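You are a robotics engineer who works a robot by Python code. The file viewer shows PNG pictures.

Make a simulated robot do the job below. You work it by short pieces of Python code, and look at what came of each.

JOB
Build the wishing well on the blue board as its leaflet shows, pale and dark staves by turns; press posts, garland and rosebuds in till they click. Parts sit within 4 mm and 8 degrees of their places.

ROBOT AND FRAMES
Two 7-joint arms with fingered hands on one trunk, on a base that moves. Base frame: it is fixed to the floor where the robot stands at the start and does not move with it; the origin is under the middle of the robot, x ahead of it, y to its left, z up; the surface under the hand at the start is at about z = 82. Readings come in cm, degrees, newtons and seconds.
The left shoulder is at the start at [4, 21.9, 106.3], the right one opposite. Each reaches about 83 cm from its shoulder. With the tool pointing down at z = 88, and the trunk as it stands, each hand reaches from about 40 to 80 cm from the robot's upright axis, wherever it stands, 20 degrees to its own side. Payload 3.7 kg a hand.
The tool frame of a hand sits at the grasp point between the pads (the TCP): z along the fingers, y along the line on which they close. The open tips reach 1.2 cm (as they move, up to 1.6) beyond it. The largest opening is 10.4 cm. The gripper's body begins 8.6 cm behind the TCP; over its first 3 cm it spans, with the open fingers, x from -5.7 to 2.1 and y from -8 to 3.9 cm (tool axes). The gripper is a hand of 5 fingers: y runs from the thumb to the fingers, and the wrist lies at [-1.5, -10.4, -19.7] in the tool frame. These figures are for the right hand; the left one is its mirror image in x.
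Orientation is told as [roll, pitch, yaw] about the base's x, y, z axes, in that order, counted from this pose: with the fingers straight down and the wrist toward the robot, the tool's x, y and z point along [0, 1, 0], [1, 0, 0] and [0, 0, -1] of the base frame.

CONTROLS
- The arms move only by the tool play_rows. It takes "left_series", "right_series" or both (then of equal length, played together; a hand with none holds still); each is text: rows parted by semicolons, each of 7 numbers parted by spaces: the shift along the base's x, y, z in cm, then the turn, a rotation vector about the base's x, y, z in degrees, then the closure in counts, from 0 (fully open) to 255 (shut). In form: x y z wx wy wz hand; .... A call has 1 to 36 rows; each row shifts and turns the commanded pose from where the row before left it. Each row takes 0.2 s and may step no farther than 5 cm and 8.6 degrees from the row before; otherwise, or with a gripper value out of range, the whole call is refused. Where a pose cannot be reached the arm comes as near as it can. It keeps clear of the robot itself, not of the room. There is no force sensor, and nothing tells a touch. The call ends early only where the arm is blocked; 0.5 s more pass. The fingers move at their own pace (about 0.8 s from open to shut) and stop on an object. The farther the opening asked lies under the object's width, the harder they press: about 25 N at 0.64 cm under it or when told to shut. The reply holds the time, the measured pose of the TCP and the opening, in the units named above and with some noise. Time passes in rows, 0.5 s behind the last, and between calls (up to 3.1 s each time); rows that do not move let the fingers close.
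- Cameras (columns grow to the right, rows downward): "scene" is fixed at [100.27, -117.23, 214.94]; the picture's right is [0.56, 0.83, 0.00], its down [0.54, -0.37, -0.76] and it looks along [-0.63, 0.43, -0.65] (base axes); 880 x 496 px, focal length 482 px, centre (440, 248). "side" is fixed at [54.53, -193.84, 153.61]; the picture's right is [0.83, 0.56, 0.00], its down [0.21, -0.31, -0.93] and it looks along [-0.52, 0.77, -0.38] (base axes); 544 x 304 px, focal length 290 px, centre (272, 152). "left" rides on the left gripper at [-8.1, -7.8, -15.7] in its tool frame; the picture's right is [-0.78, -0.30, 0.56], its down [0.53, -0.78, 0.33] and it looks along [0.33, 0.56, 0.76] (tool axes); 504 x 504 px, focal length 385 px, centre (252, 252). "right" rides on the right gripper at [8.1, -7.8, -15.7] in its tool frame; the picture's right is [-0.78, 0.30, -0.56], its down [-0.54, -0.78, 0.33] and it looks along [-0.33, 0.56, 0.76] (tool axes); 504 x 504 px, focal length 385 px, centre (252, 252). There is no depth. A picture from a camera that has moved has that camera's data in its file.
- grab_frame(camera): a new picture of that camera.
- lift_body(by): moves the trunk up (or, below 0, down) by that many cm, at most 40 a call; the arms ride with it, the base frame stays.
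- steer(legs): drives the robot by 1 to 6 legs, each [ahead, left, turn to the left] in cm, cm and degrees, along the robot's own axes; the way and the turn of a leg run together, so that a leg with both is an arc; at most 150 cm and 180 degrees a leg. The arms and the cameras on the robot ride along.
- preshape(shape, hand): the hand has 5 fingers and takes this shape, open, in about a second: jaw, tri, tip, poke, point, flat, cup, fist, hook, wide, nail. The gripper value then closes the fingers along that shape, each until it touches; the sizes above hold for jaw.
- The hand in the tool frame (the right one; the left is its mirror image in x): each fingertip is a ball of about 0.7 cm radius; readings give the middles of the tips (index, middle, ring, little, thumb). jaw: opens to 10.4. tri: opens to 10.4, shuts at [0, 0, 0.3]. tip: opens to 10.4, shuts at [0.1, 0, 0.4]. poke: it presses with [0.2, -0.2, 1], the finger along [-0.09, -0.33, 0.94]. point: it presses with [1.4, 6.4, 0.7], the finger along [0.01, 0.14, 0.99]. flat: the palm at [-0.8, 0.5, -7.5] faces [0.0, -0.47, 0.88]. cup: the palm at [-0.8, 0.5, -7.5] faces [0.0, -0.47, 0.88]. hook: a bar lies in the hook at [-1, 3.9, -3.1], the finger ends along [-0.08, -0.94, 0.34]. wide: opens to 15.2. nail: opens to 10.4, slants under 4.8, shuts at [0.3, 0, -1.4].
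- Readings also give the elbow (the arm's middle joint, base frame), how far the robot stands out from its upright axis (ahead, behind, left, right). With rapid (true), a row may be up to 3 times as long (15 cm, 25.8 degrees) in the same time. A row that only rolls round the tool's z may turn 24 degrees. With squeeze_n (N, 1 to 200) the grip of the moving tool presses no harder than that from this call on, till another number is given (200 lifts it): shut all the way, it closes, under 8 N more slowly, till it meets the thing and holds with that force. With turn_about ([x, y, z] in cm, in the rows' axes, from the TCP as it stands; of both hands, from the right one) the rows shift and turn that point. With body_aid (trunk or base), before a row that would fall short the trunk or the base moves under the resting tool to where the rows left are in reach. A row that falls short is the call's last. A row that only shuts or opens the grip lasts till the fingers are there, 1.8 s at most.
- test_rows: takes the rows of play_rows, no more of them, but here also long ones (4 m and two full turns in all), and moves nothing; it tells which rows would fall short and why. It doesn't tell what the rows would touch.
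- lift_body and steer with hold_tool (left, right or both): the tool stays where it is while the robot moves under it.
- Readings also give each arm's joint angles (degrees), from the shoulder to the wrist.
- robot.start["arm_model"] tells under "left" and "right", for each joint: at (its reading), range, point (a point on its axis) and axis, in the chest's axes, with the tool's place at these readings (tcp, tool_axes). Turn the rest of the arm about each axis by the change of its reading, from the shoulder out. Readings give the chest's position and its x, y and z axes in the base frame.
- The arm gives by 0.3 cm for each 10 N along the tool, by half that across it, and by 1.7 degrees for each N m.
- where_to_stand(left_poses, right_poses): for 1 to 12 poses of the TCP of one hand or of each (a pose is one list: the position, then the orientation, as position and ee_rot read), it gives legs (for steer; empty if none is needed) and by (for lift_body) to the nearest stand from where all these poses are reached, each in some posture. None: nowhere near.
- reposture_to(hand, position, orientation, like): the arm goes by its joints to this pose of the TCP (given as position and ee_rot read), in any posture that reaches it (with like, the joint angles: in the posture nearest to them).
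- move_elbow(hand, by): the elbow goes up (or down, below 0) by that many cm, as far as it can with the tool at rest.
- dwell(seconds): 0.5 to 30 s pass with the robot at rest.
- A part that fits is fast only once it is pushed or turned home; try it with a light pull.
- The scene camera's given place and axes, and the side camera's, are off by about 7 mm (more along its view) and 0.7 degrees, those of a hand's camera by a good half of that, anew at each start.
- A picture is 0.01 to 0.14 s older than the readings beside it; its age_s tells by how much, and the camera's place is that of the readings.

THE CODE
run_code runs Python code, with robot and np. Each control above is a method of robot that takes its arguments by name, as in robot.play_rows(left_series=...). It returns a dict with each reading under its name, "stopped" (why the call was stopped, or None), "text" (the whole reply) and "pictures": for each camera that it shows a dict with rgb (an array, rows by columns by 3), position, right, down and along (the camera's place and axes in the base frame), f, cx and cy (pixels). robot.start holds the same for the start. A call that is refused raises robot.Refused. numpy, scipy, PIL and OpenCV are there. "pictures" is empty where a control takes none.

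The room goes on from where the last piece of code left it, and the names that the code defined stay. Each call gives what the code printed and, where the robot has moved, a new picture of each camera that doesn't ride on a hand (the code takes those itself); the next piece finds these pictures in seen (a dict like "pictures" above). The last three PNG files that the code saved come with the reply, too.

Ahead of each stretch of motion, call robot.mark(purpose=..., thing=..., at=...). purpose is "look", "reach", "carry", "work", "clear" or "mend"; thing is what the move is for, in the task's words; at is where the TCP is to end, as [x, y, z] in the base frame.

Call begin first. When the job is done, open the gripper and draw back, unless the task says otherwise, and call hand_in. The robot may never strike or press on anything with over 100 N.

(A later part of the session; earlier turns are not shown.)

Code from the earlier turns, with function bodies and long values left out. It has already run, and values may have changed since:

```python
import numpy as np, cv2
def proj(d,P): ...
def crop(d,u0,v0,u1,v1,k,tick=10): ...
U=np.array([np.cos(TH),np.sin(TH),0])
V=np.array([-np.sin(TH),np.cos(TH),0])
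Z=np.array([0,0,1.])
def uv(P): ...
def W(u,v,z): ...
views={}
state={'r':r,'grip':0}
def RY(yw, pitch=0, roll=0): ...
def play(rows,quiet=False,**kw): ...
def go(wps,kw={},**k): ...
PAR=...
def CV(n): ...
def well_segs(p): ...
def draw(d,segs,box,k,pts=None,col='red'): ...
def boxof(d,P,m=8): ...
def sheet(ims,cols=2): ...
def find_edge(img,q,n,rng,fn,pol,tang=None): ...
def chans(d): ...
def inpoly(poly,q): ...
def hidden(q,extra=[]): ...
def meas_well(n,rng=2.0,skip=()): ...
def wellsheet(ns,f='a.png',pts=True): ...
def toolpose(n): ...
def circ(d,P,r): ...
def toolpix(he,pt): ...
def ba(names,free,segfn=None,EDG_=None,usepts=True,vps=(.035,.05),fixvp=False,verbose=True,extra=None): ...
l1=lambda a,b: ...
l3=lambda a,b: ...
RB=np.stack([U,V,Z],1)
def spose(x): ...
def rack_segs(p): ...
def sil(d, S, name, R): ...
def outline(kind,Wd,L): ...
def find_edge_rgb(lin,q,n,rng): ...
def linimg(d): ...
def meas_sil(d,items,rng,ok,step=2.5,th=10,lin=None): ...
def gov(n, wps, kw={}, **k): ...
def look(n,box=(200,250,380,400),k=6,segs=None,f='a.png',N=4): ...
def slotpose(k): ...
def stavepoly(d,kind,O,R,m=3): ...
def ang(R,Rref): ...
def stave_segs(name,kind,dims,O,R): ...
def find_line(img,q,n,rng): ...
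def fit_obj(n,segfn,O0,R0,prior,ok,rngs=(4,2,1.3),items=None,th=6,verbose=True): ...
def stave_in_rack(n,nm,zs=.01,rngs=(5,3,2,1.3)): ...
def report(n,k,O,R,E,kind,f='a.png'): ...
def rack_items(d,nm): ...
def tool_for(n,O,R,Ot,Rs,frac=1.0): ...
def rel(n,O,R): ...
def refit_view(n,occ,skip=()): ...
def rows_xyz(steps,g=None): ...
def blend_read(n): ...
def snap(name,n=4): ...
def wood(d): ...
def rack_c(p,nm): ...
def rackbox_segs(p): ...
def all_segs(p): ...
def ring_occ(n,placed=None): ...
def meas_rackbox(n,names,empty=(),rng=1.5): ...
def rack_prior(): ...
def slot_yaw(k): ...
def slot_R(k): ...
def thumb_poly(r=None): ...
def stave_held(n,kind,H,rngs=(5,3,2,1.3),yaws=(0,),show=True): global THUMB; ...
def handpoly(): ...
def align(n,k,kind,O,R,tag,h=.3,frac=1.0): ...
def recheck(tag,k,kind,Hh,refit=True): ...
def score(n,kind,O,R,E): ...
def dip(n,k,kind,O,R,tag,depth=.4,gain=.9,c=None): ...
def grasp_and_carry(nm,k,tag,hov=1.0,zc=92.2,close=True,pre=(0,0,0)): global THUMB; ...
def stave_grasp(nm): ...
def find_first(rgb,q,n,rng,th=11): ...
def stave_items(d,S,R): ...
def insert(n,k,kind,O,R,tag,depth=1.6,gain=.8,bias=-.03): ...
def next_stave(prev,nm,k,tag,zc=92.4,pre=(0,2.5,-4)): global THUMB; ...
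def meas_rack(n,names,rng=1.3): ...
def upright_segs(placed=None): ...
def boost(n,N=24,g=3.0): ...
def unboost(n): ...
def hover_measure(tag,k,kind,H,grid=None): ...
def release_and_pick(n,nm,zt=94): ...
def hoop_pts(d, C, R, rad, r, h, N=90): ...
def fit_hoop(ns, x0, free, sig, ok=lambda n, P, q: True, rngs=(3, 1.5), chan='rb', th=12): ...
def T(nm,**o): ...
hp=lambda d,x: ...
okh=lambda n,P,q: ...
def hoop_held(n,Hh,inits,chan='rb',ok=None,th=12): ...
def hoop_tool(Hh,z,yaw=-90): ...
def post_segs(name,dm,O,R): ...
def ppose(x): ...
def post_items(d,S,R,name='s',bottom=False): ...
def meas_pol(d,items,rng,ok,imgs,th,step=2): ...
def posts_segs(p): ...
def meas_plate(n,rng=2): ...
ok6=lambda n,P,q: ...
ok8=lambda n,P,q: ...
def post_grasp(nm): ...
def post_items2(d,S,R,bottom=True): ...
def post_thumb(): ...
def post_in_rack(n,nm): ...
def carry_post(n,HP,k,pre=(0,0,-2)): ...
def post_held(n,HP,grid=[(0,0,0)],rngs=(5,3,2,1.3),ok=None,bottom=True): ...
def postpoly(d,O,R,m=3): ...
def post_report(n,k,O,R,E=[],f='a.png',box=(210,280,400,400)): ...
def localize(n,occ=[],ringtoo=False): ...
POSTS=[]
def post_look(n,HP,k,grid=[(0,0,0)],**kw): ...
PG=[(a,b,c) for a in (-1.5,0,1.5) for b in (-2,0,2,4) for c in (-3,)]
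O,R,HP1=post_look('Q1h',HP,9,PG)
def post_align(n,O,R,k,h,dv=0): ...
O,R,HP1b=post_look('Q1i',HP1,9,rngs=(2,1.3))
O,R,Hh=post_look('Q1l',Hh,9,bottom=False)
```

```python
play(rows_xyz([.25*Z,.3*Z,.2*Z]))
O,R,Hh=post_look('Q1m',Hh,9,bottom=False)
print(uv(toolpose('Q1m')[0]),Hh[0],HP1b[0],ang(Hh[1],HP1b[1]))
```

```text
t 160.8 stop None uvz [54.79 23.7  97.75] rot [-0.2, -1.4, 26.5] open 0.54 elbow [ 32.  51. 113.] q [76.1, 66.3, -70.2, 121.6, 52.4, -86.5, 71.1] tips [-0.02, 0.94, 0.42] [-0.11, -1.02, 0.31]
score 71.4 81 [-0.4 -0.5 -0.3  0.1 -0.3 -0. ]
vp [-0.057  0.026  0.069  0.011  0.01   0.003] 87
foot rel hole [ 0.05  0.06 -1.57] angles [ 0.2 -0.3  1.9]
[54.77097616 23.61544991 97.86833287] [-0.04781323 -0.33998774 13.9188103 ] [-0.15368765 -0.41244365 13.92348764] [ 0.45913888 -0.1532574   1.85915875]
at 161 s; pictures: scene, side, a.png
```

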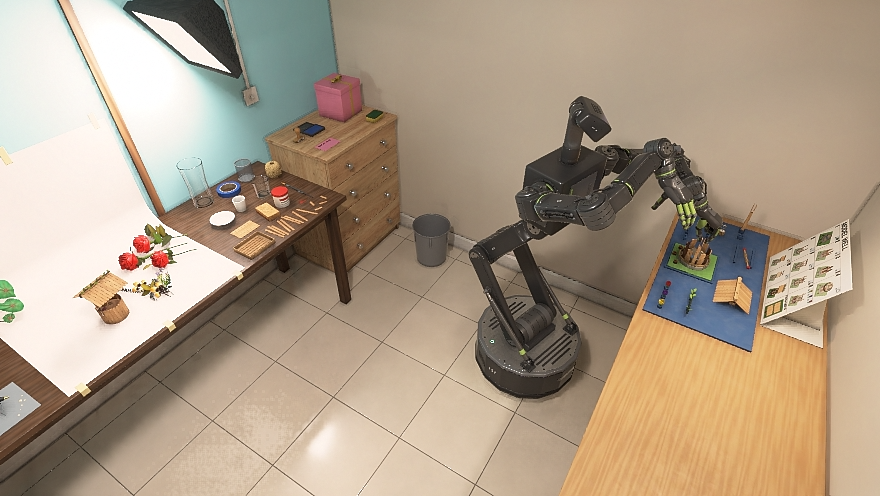

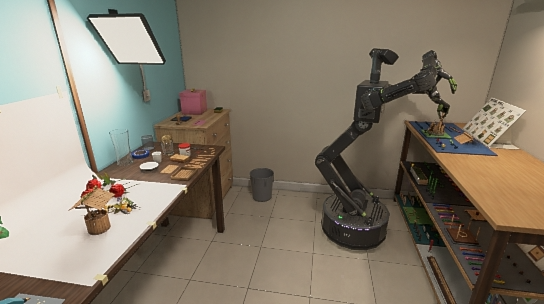

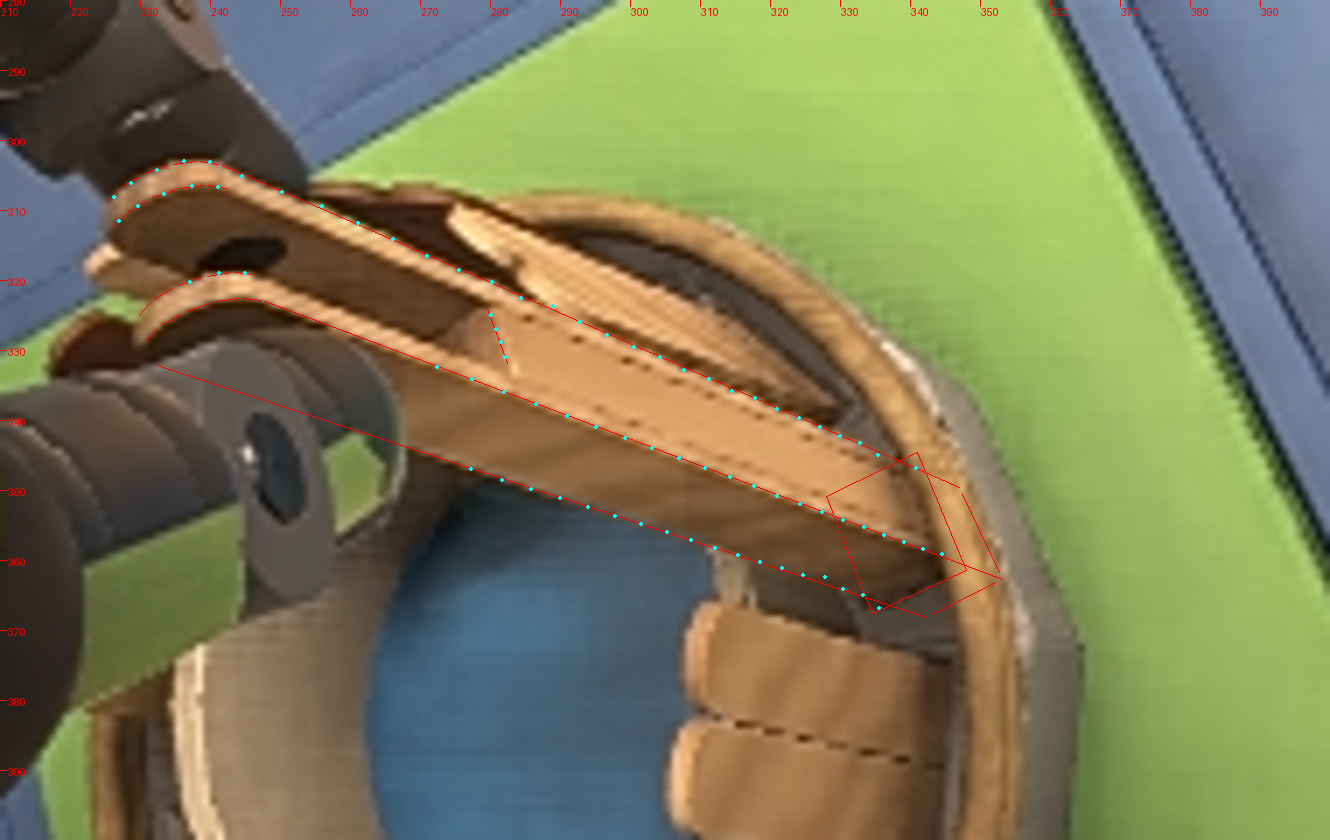

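```python
play(rows_xyz([.2*Z]))
O,R,Hh=post_look('Q1n',Hh,9,bottom=False)
print(uv(toolpose('Q1n')[0]),Hh[0],HP1b[0],ang(Hh[1],HP1b[1]))
```

```text
t 161.2 stop None uvz [54.75 23.7  97.8 ] rot [-0.2, -1.3, 26.5] open 0.53 elbow [ 32.  51. 113.] q [76.2, 66.3, -70.1, 121.6, 52.6, -86.7, 71.1] tips [-0.02, 0.94, 0.42] [-0.11, -1.02, 0.31]
score 72.7 82 [-0.2 -0.3 -0.2  0.  -0.1 -0. ]
vp [ 0.028  0.015  0.035  0.005 -0.007  0.02 ] 87
foot rel hole [ 0.07  0.09 -1.52] angles [ 0.4 -0.4  1.6]
[54.79371041 23.62850881 97.92812412] [-0.04787659 -0.29038608 13.92857374] [-0.15368765 -0.41244365 13.92348764] [ 0.60618649 -0.48596659  1.66967019]
at 161 s; pictures: scene, side, a.png
```

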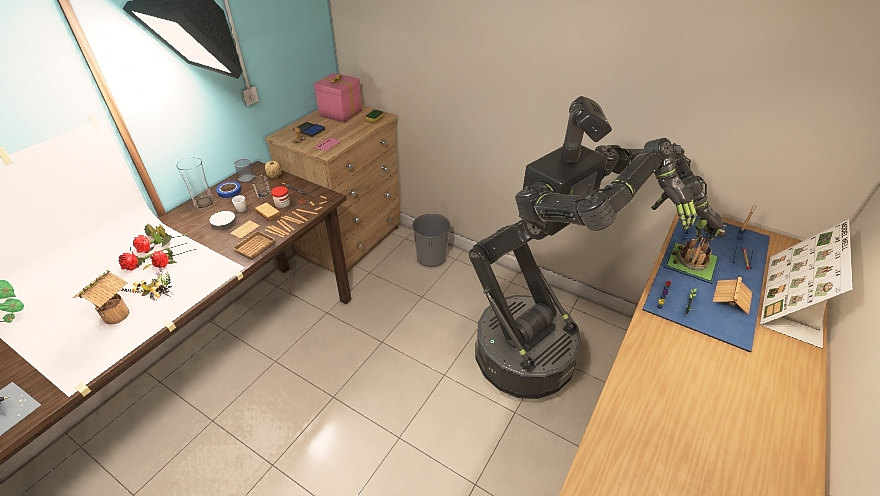

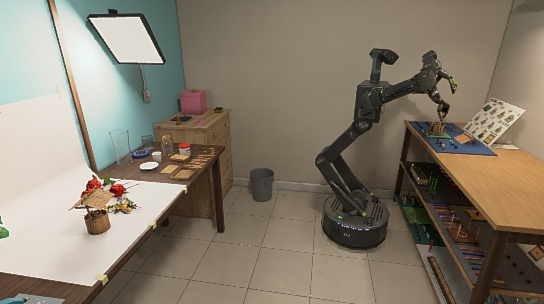

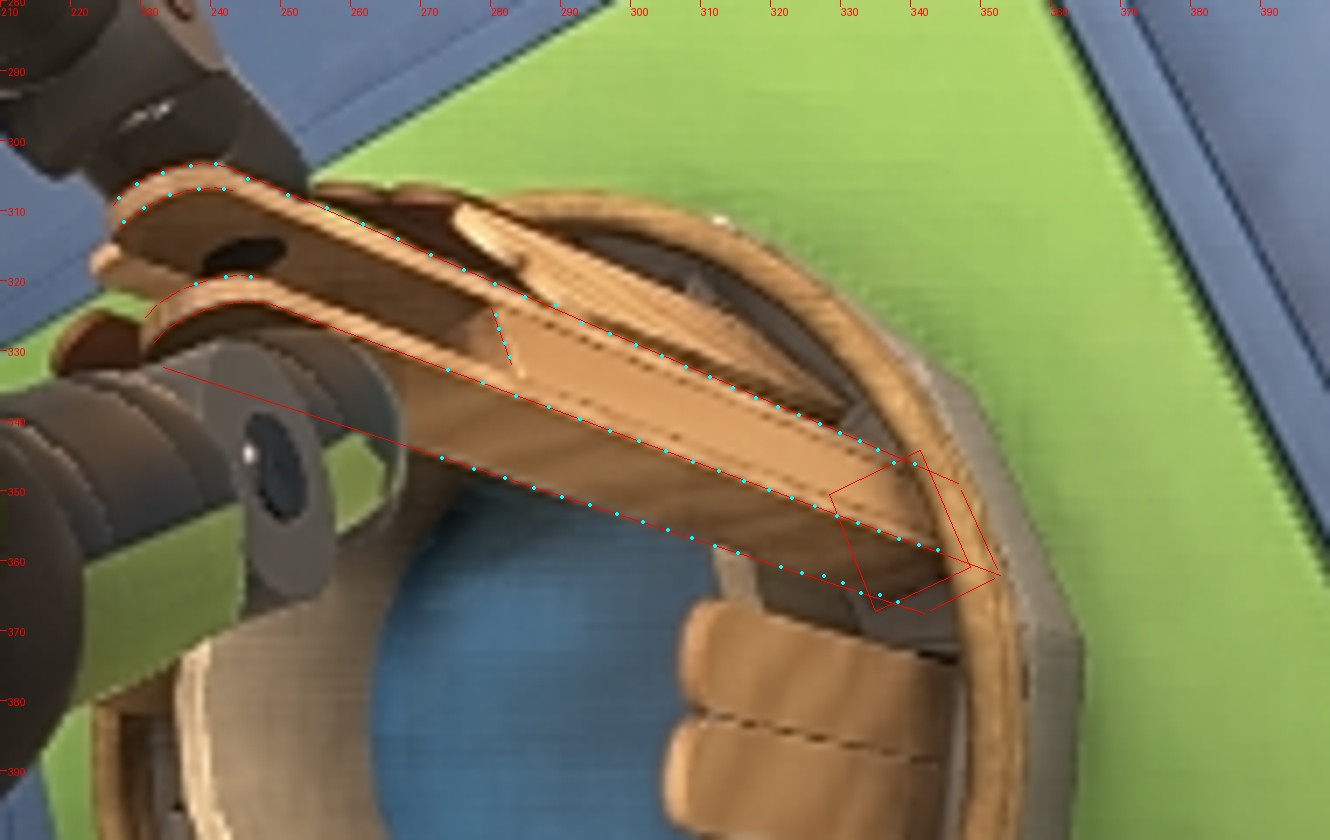

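```python
POSTS.append(9)
Pg=post_grasp('P2');print(uv(Pg),uv(ppose(PAR['P2'])[0]),ang(ppose(PAR['P2'])[1],RB))
robot.mark(purpose='clear',thing='post',at=W(54.8,23.6,101).tolist())
play([np.r_[-.22*Z,0,0,0,255],np.r_[0,0,0,0,0,0,185]])
P,Rt=toolpose('Q1m')
robot.mark(purpose='reach',thing='post',at=Pg.tolist())
go([(P+5.0*Z,None,None),([Pg[0],Pg[1],P[2]+5.0],RY(0),None),(Pg+2.6*Z,None,None)],start=(P,Rt),vmax=3.8,blend=2.5)
O0,R0=ppose(PAR['P2'])
look('Q2a',box=(200,260,400,420),k=6,segs=lambda d:[it[1:3] for it in post_items2(d,post_segs('s',PAR['pd'],O0,R0),R0)])
```

```text
[69.09255797 60.11955531 96.90950129] [69.00888139 60.07392574 82.98      ] [0.01924382 0.14198493 0.64836369]
t 163.1 stop None uvz [54.71 23.52 97.88] rot [-0.2, -1.4, 26.5] open 2.85 elbow [ 32.  51. 113.] q [76.1, 66.3, -70.1, 121.5, 52.4, -86.5, 71.1] tips [0.0, 2.2, 0.41] [0.07, -2.17, 0.35]
t 166.9 stop None uvz [69.08 60.18 99.53] rot [-0.2, 0.2, 23.9] open 2.84 elbow [ 31.  52. 115.] q [78.6, 68.4, -57.6, 39.9, 80.5, -64.9, -16.8] tips [0.0, 2.2, 0.41] [0.07, -2.17, 0.35]
Q2a tool [69.12 60.1  99.55] [-0.11  0.19 -0.01]
at 167 s; pictures: scene, side, a.png
```

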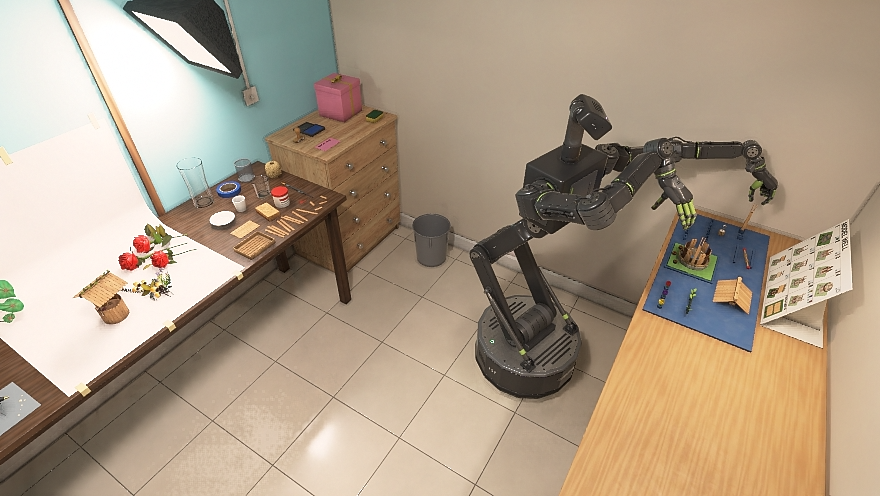

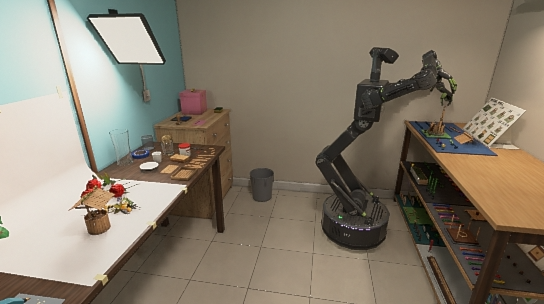

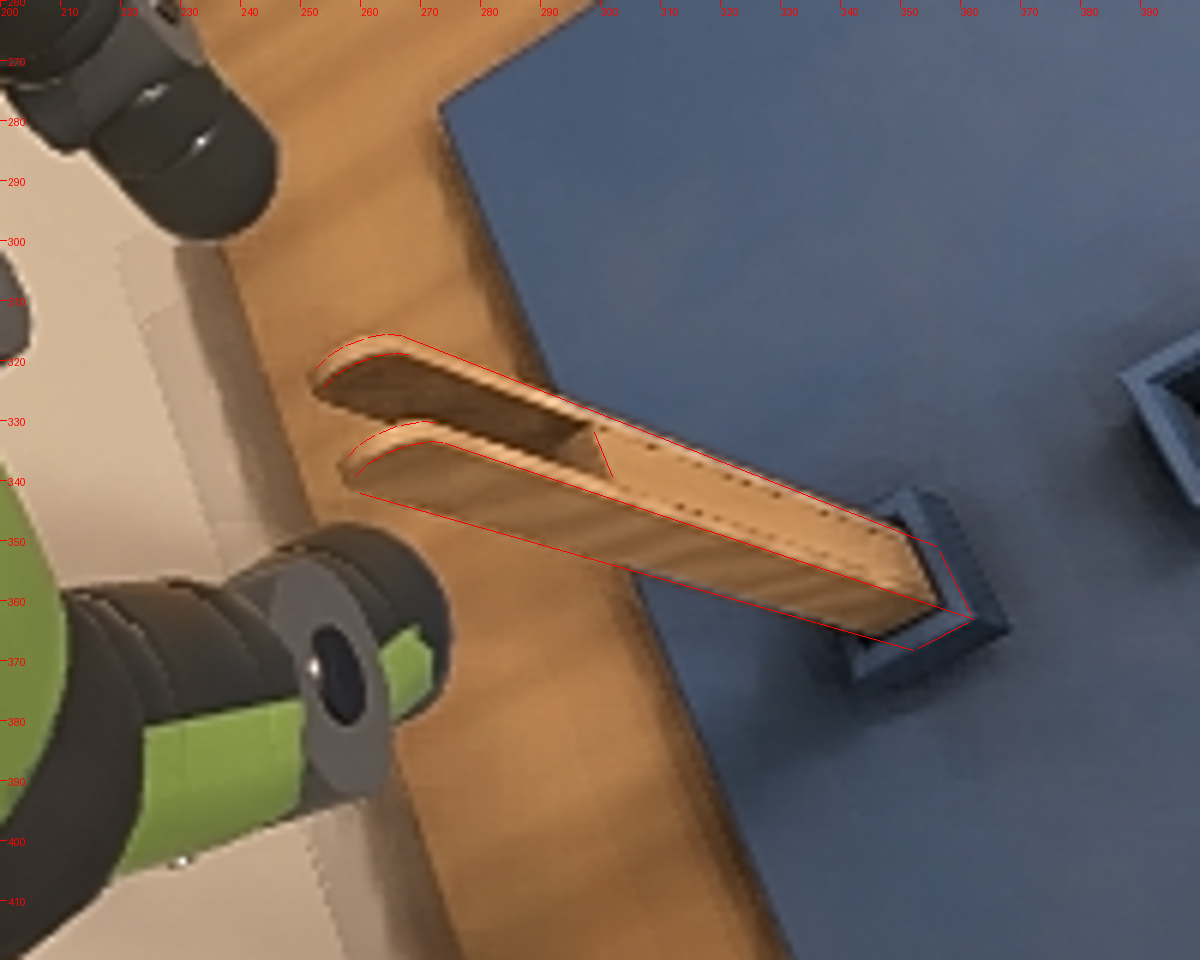

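```python
P,Rt=toolpose('Q2a');dl=Pg-P;print(RB.T@dl)
play(rows_xyz([dl*.3,dl*.45,dl*.25]))
play([[0,0,0,0,0,0,255]],squeeze_n=8)
look('Q2b',f=None);HP2=post_in_rack('Q2b','P2');state['im'].save('a.png');print(HP2[0],HP1[0])
```

```text
[-0.02668812  0.02020897 -2.64460298]
t 167.9 stop None uvz [69.08 60.31 97.01] rot [-0.2, 0.2, 23.9] open 2.84 elbow [ 31.  52. 114.] q [74.1, 68.7, -56.9, 40.2, 82.6, -61.5, -17.2] tips [0.0, 2.2, 0.41] [0.07, -2.17, 0.35]
t 169.6 stop None uvz [69.07 60.31 97.04] rot [-0.2, 0.1, 23.9] open 0.28 elbow [ 31.  52. 114.] q [74.1, 68.7, -56.9, 40.2, 82.6, -61.5, -17.2] tips [-0.1, 0.84, 0.47] [-0.02, -1.24, 0.32]
Q2b tool [69.13 60.3  96.96] [-0.09  0.07  0.07]
fit 73 med 0.08 sd [0.02 0.06 0.02 0.31 0.11 0.95]
in rack [69.02 60.12 82.98] [-0.4 -0.  -2.6]
[-0.15996373 -0.08861619 13.98554257] [-0.14977588 -0.39684522 13.9201303 ]
at 170 s; pictures: scene, side, a.png
```

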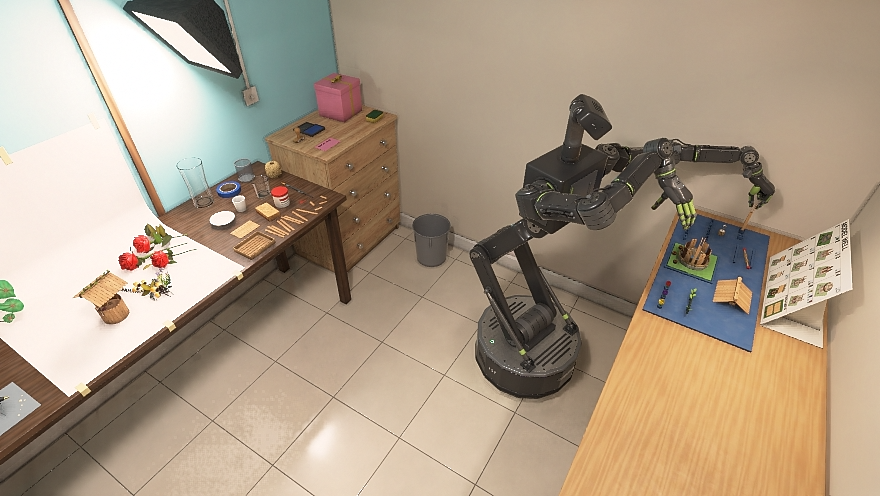

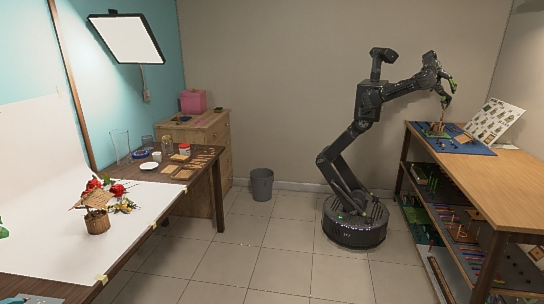

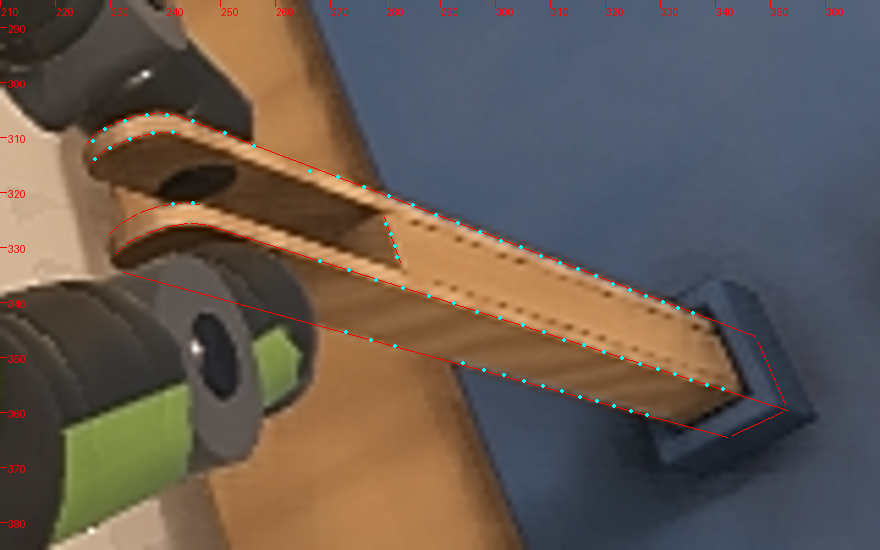

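```python
carry_post('Q2b',HP2,3,pre=(0,1,0))
O,R,HP2b=post_look('Q2c',HP2,3,grid=PG,ok=None)
state['im2']=draw(CV('Q2c'),[it[1:3] for it in post_items2(CV('Q2c'),post_segs('s',PAR['pd'],O,R),R)]+[well_segs(PAR)['slot',3,j] for j in range(4)],(210,280,420,420),6);state['im2'].save('a.png')
```

```text
t 173.4 stop None uvz [ 54.43  32.52 105.8 ] rot [0.3, -0.7, 26.2] open 0.3 elbow [ 26.  55. 116.] q [79.7, 78.9, -59.6, 118.3, 66.3, -87.4, 53.8] tips [-0.23, 0.76, 0.48] [-0.15, -1.02, 0.32]
score 89.1 97 [ 0.1 -0.4 -0.3 -0.1  0.  -0. ]
vp [-0.034  0.141  0.033  0.024  0.002  0.021] 87
foot rel hole [-0.15 -0.25  6.33] angles [-0.1 -0.7 -0.8]
at 173 s; pictures: scene, side, a.png
```

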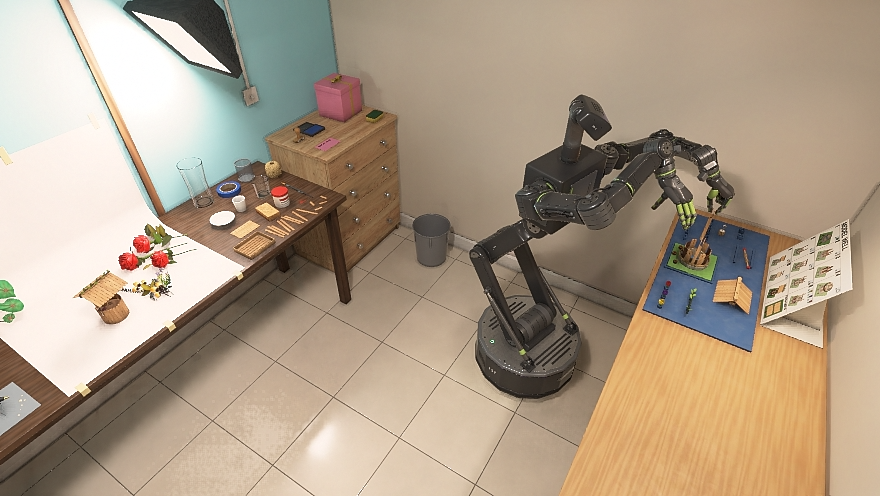

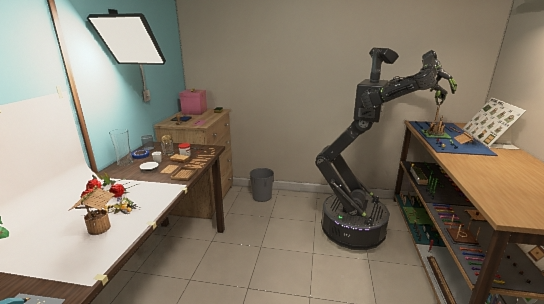

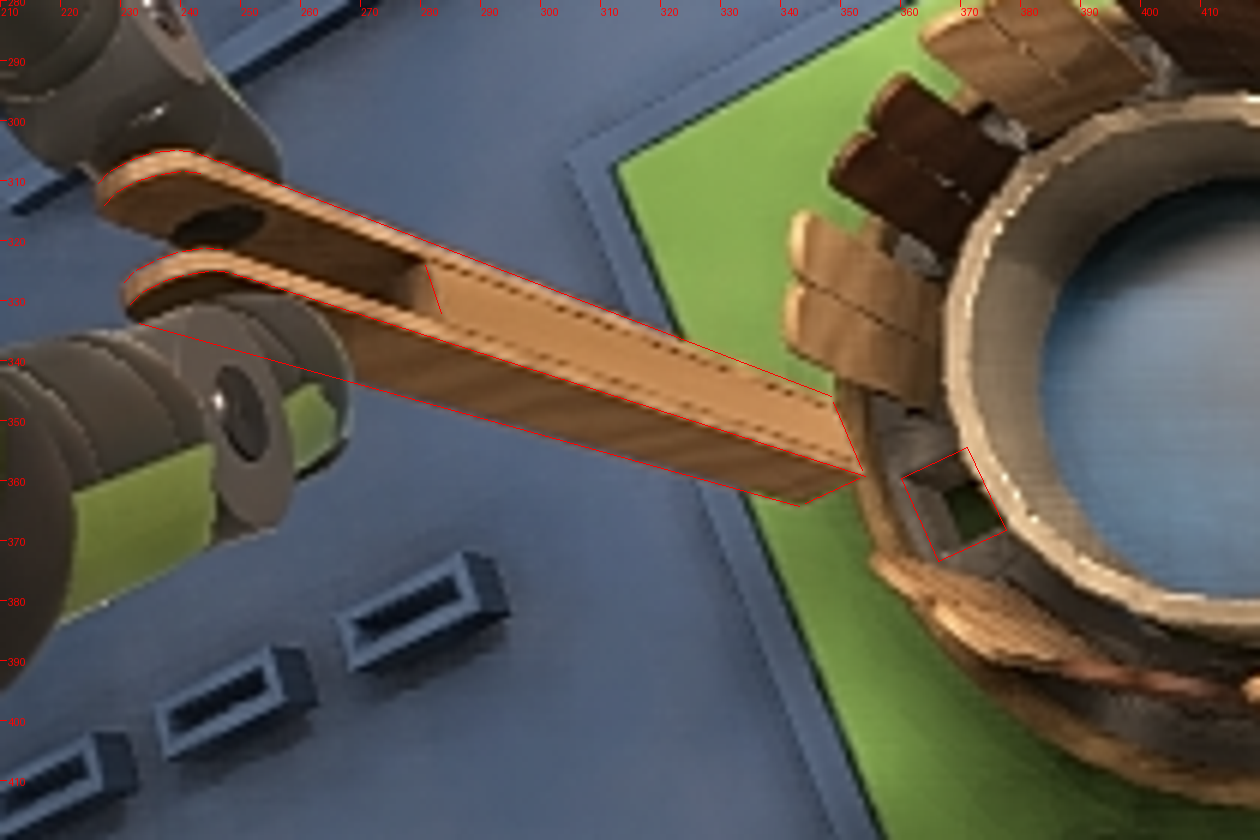

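```python
post_align('Q2c',O,R,3,1.1,dv=-.04)
O,R,Hh=post_look('Q2d',HP2b,3)
print(Hh[0],HP2b[0])
```

```text
t 174.9 stop None uvz [ 54.88  32.84 100.53] rot [0.8, -0.1, 27.1] open 0.3 elbow [ 26.  56. 115.] q [75.4, 80.4, -65.8, 119.1, 61.0, -79.9, 57.5] tips [-0.23, 0.76, 0.48] [-0.15, -1.02, 0.32]
score 89.3 96 [ 0.  -0.  -0.1 -0.   0.   0. ]
vp [ 0.009  0.009 -0.022  0.002 -0.001  0.008] 99
foot rel hole [0.14 0.05 1.06] angles [ 0.1 -0.   0.5]
[-0.25365691 -0.13399918 14.00259084] [-0.24096485 -0.11198821 13.99753912]
at 175 s; pictures: scene, side, a.png
```

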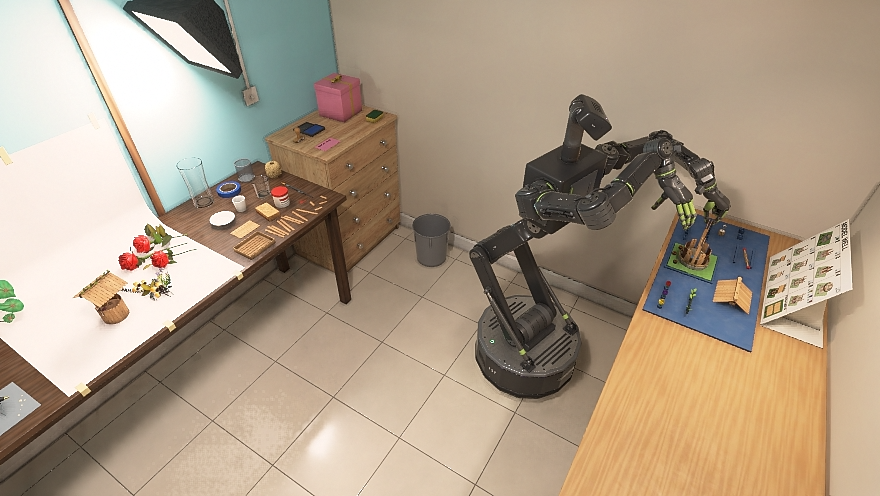

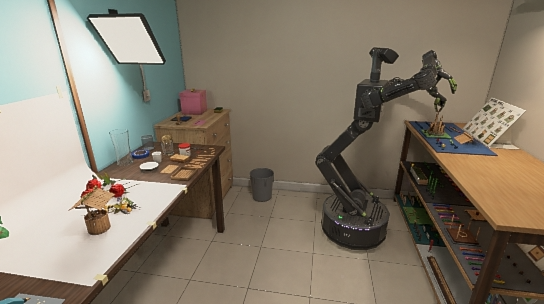

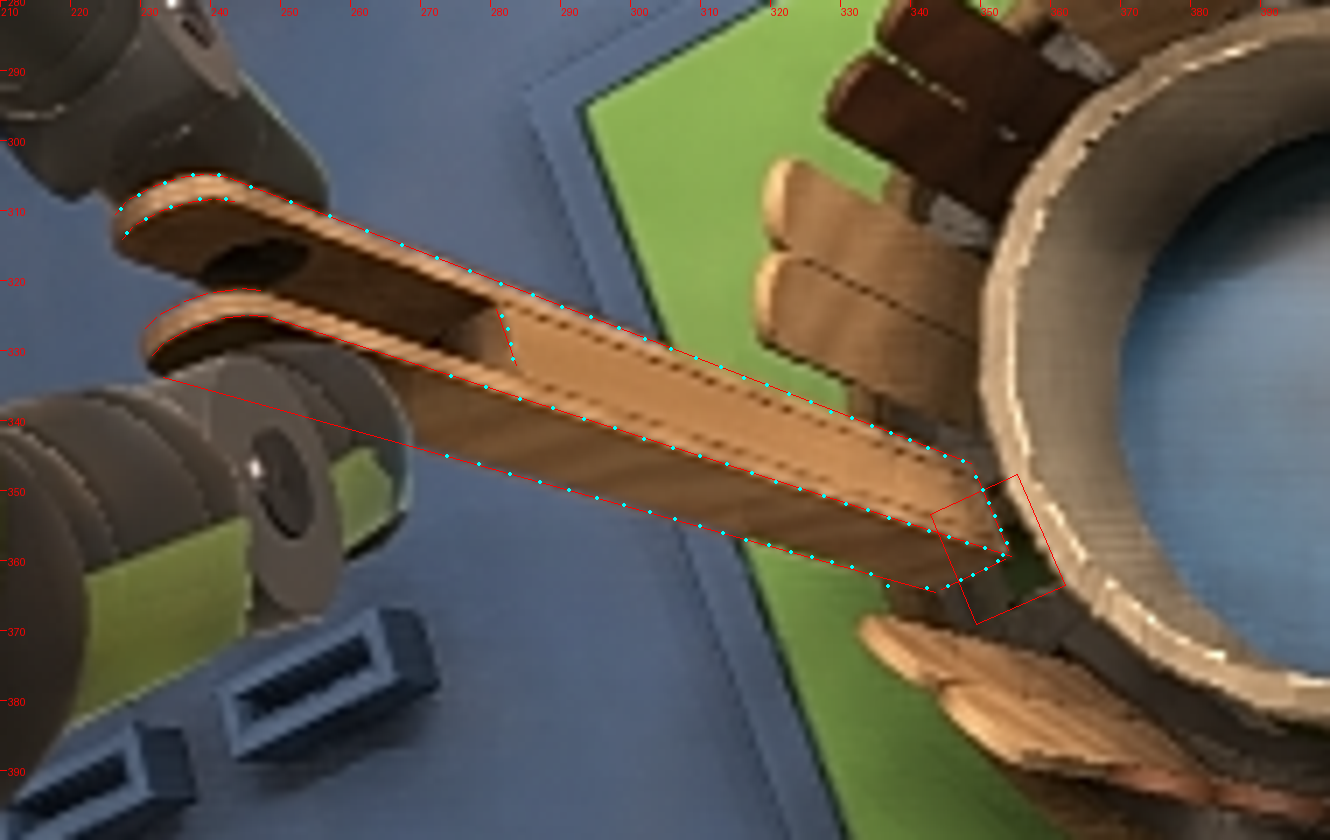

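```python
play(rows_xyz([-.14*U-.06*V-.3*Z,-.04*U-.01*V-.5*Z,-.5*Z,-.45*Z]))
O,R,Hh=post_look('Q2e',Hh,3,bottom=False)
print(uv(toolpose('Q2e')[0]),Hh[0],HP2b[0],ang(Hh[1],HP2b[1]))
```

```text
t 176.1 stop None uvz [54.69 32.8  98.81] rot [0.8, -0.2, 27.1] open 0.3 elbow [ 26.  56. 115.] q [73.1, 81.0, -66.9, 120.0, 58.9, -77.5, 59.2] tips [-0.23, 0.76, 0.48] [-0.15, -1.02, 0.32]
score 74.5 83 [ 0.   0.  -0.1 -0.  -0.1 -0. ]
vp [-0.113 -0.005  0.032 -0.     0.008  0.024] 99
foot rel hole [-0.02 -0.04 -0.71] angles [-0.1 -0.3  0.4]
[54.71023537 32.7898434  98.81850151] [-0.28670046 -0.07623202 14.00638692] [-0.24096485 -0.11198821 13.99753912] [-0.18538678 -0.14820779  0.30993146]
at 176 s; pictures: scene, side, a.png
```

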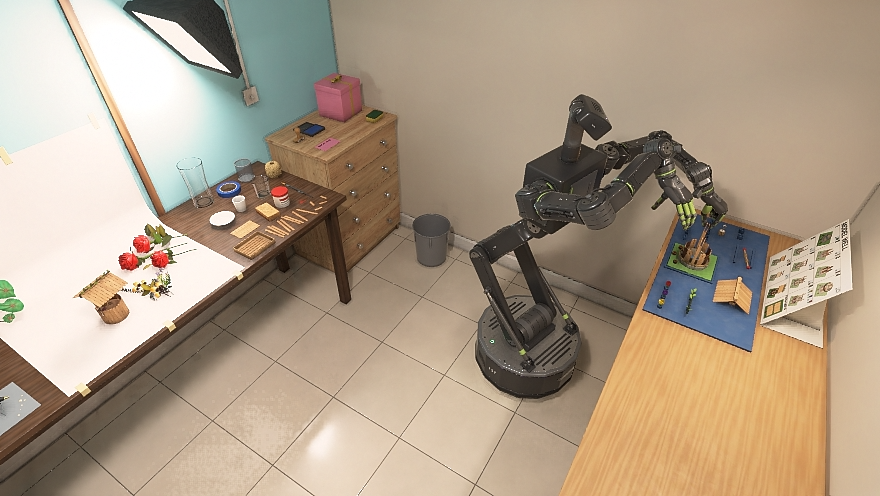

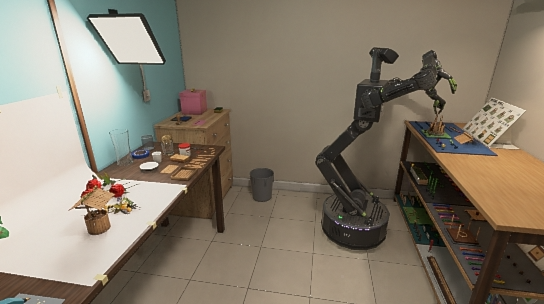

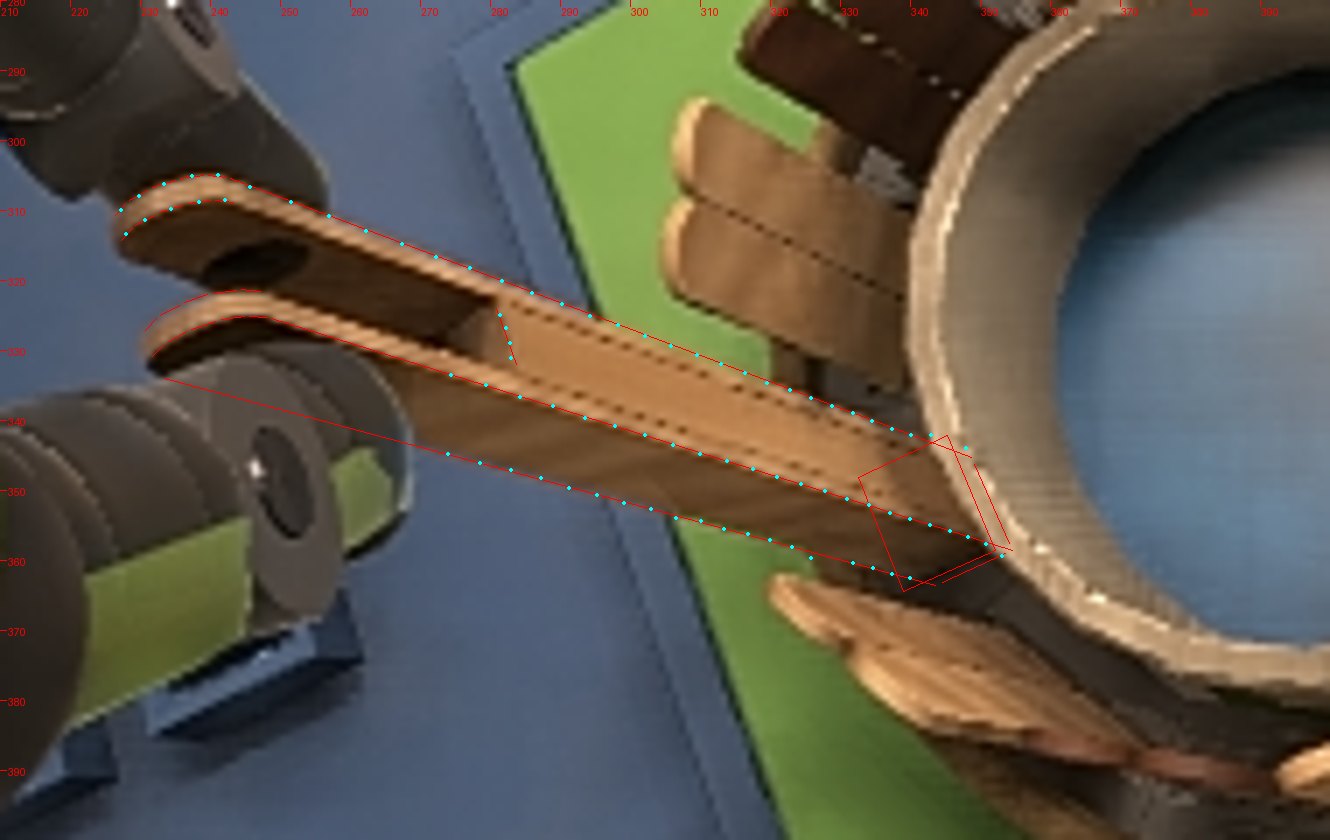

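```python
robot.mark(purpose='work',thing='post',at=W(54.71,32.79,97.85).tolist())
play(rows_xyz([-.3*Z,-.35*Z-.01*U,-.35*Z-.01*U,-.25*Z,-.15*Z,-.1*Z]),squeeze_n=15)
O,R,Hh=post_look('Q2f',Hh,3,bottom=False)
print(uv(toolpose('Q2f')[0]),Hh[0],HP2b[0],ang(Hh[1],HP2b[1]))
```

```text
t 177.4 stop None uvz [54.66 32.79 97.78] rot [0.6, -0.5, 27.2] open 0.29 elbow [ 25.  56. 115.] q [71.5, 81.2, -67.6, 120.2, 57.1, -75.6, 60.3] tips [-0.27, 0.77, 0.46] [0.03, -1.1, 0.31]
score 73.4 86 [ 1.   0.3  0.4 -0.   0.3 -0.2]
vp [-0.002  0.034 -0.014  0.003 -0.005  0.029] 99
foot rel hole [ 0.01 -0.01 -1.74] angles [ 0.   0.2 -1.4]
[54.74780233 32.75820754 97.76951328] [-0.2473129  -0.17370644 13.98578731] [-0.24096485 -0.11198821 13.99753912] [-0.19407341  0.76652121 -1.62767874]
at 177 s; pictures: scene, side, a.png
```

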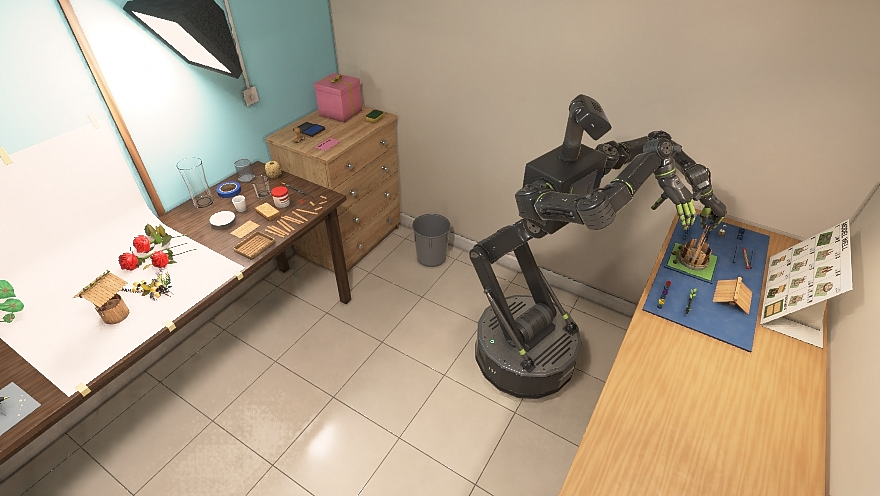

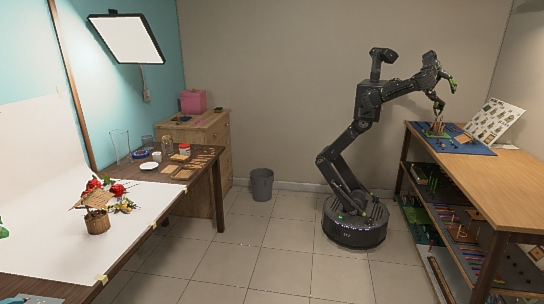

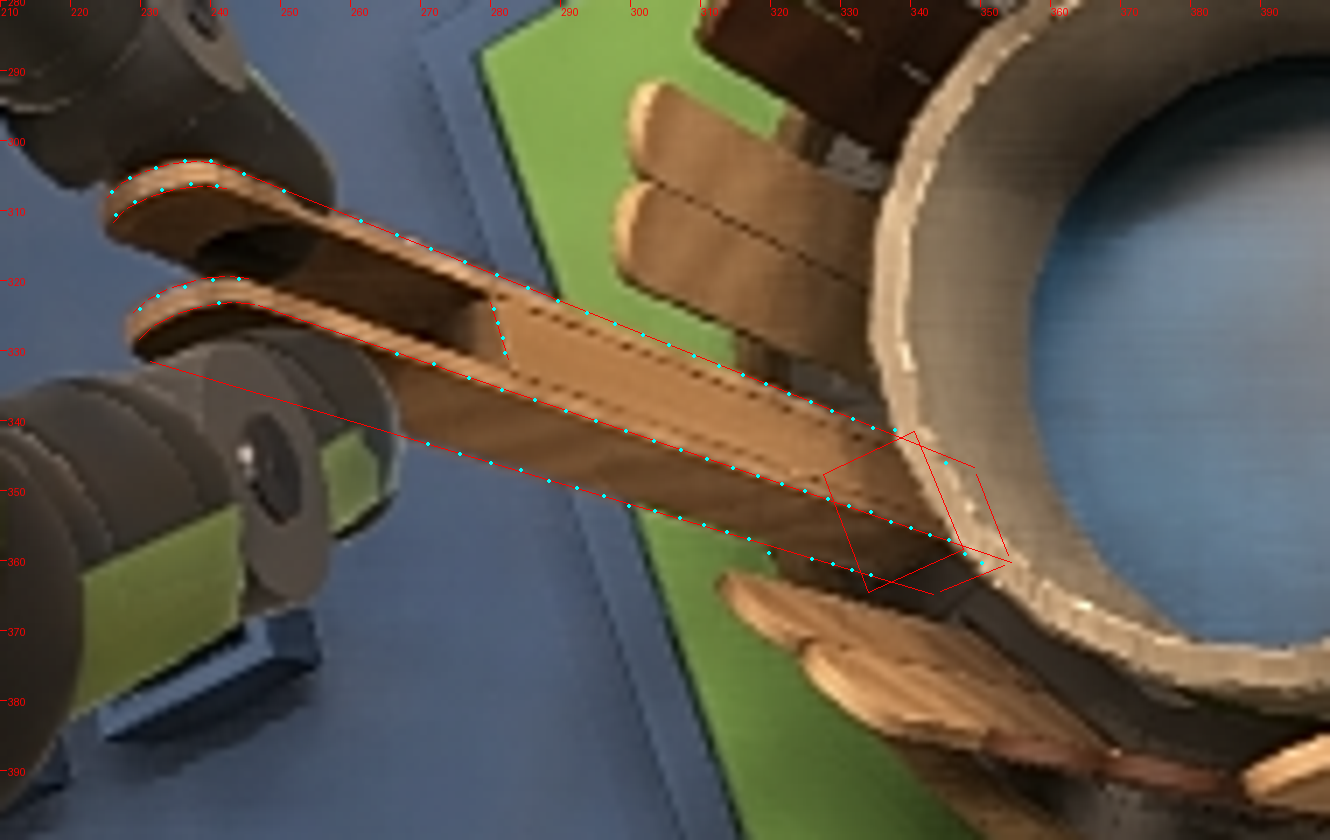

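```python
play(rows_xyz([.3*Z,.3*Z,.25*Z]))
O,R,Hh=post_look('Q2g',Hh,3,bottom=False)
print(uv(toolpose('Q2g')[0]),Hh[0],HP2b[0],ang(Hh[1],HP2b[1]))
```

```text
t 178.4 stop None uvz [54.71 32.84 97.96] rot [0.8, -0.1, 27.1] open 0.3 elbow [ 25.  56. 115.] q [71.9, 81.2, -67.2, 120.2, 57.9, -76.4, 59.8] tips [-0.27, 0.77, 0.46] [-0.13, -1.08, 0.31]
score 70.3 79 [-0.4 -0.7 -0.5  0.1 -0.2  0. ]
vp [ 0.036 -0.044 -0.072 -0.01  -0.007  0.016] 99
foot rel hole [-0.01 -0.06 -1.57] angles [ 0.2  0.1 -1.5]
[54.7616778  32.73981498 97.96524734] [-0.28588026 -0.11800089 14.01026479] [-0.24096485 -0.11198821 13.99753912] [-0.02781074  0.29296878 -1.56431527]
at 178 s; pictures: scene, side, a.png
```

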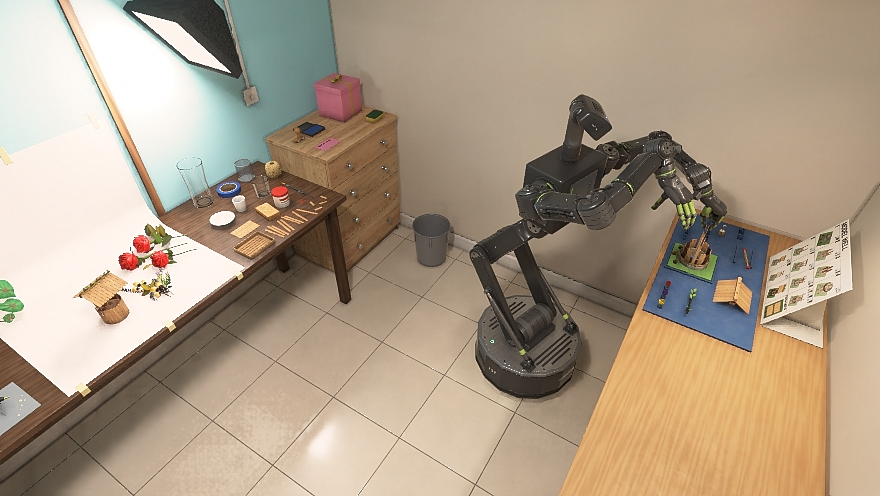

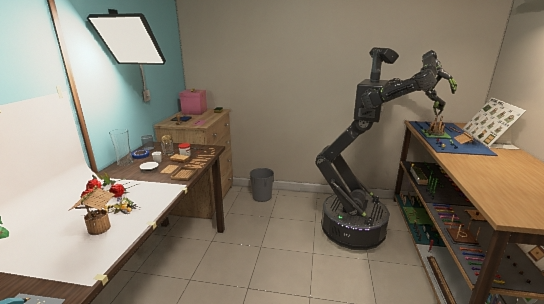

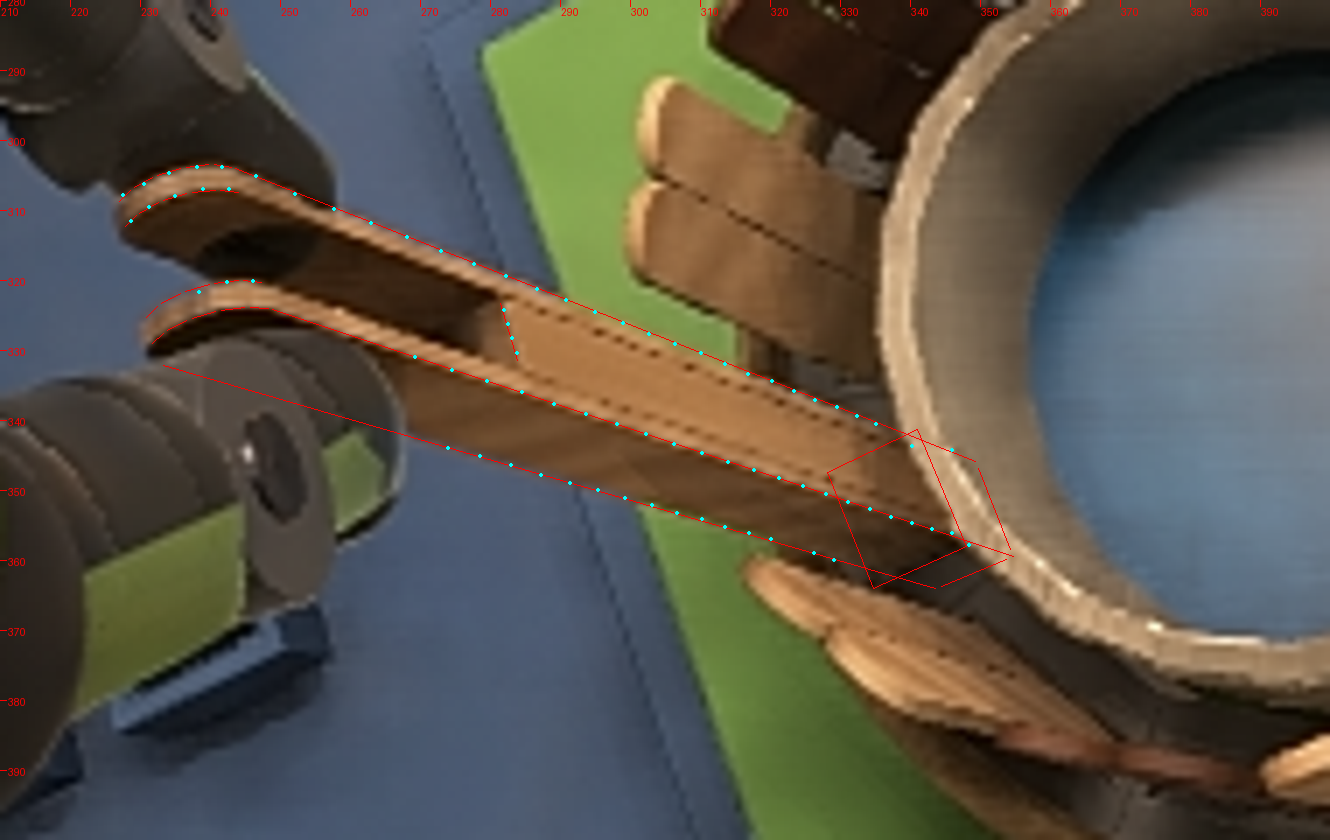

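```python
POSTS.append(3)
print(list(views.keys()))
```

```text
['L0', 'L1', 'L2', 'L3', 'G1', 'G1c', 'H1', 'H1b', 'I1', 'G2', 'G2c', 'H2', 'H2b', 'I2', 'H2c', 'H2d', 'H2e', 'I2b', 'I2c', 'G3', 'G3c', 'H3', 'H3b', 'I3', 'G4', 'G4c', 'H4', 'I4', 'G5', 'G5c', 'H5', 'I5', 'G6', 'G6c', 'H6', 'I6', 'G7', 'G7c', 'H7', 'I7', 'G8', 'G8c', 'H8', 'I8', 'G9', 'G9c', 'H9', 'I9', 'G10', 'G10c', 'H10', 'I10', 'K1', 'K2', 'K3', 'K4', 'K5', 'K6', 'K7', 'K8', 'K9', 'Q1', 'Q1c', 'Q1h', 'Q1i', 'Q1j', 'Q1k', 'Q1l', 'Q1m', 'Q1n', 'Q2a', 'Q2b', 'Q2c', 'Q2d', 'Q2e', 'Q2f', 'Q2g']
at 178 s; pictures: none, as the robot has not moved
```

```python
A1=W(74.21,36.05,83.72);A2=W(71.55,47.36,83.66)
def best_views(Ps,m=6,names=None):
    out=[]
    for n in (names or views):
        d=CV(n);q=proj(d,np.array(Ps))
        if (q>m).all() and (q<504-m).all() and ((np.array(Ps)-d['position'])@d['along']>0).all():
            out.append((round(float(np.linalg.norm(np.mean(Ps,0)-d['position'])),1),n,q.mean(0).round().tolist()))
    return sorted(out)
print(best_views([A1,A2]))
ims=[]
for n in ['G9c','H6','Q2g','Q1n']:
    d=CV(n);b=boxof(d,[A1,A2],16);k=700/max(b[2]-b[0],b[3]-b[1]);ims.append(crop(d,*b,k))
sheet(ims).save('a.png')
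crop(CV('H10'),0,0,504,504,2.4,50).save('b.png')
```

```text
[(31.6, 'G8', [323.0, 88.0]), (31.6, 'G8c', [323.0, 88.0]), (31.7, 'G7', [277.0, 126.0]), (31.8, 'G7c', [277.0, 126.0]), (32.9, 'G6', [240.0, 163.0]), (33.0, 'G6c', [241.0, 164.0]), (33.4, 'I6', [353.0, 114.0]), (35.2, 'H6', [364.0, 137.0]), (35.5, 'I10', [224.0, 167.0]), (37.2, 'H10', [240.0, 180.0]), (38.5, 'G2', [251.0, 76.0]), (38.6, 'G2c', [251.0, 77.0]), (38.6, 'I5', [148.0, 269.0]), (38.9, 'G1', [216.0, 107.0]), (39.0, 'G1c', [217.0, 108.0]), (39.2, 'I2', [339.0, 34.0]), (39.2, 'I9', [86.0, 383.0]), (39.4, 'H2c', [343.0, 35.0]), (39.7, 'I2c', [313.0, 44.0]), (40.2, 'H2b', [348.0, 48.0]), (40.2, 'H5', [168.0, 277.0]), (40.2, 'I2b', [318.0, 53.0]), (40.5, 'H2e', [323.0, 58.0]), (40.7, 'H9', [111.0, 385.0]), (41.5, 'H2', [299.0, 65.0]), (41.8, 'H3', [100.0, 423.0]), (41.9, 'H2d', [322.0, 85.0]), (42.9, 'I7', [87.0, 297.0]), (42.9, 'L3', [256.0, 127.0]), (43.0, 'I8', [212.0, 107.0]), (43.5, 'Q2f', [215.0, 233.0]), (43.6, 'Q2g', [215.0, 233.0]), (44.1, 'H8', [227.0, 122.0]), (44.2, 'Q2e', [219.0, 236.0]), (44.4, 'H7', [108.0, 302.0]), (44.6, 'I1', [135.0, 206.0]), (45.3, 'Q2d', [230.0, 242.0]), (45.6, 'H1b', [147.0, 212.0]), (45.8, 'H1', [142.0, 221.0]), (48.0, 'Q1k', [156.0, 278.0]), (48.0, 'Q1l', [156.0, 278.0]), (48.1, 'Q1m', [156.0, 277.0]), (48.1, 'Q1n', [157.0, 277.0]), (48.7, 'Q1j', [162.0, 280.0]), (49.6, 'Q2c', [251.0, 259.0]), (49.8, 'Q1i', [172.0, 285.0]), (53.3, 'Q1h', [202.0, 284.0]), (59.1, 'L0', [213.0, 315.0]), (59.4, 'L1', [270.0, 207.0]), (67.2, 'L2', [299.0, 231.0])]
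at 178 s; pictures: a.png, b.png
```

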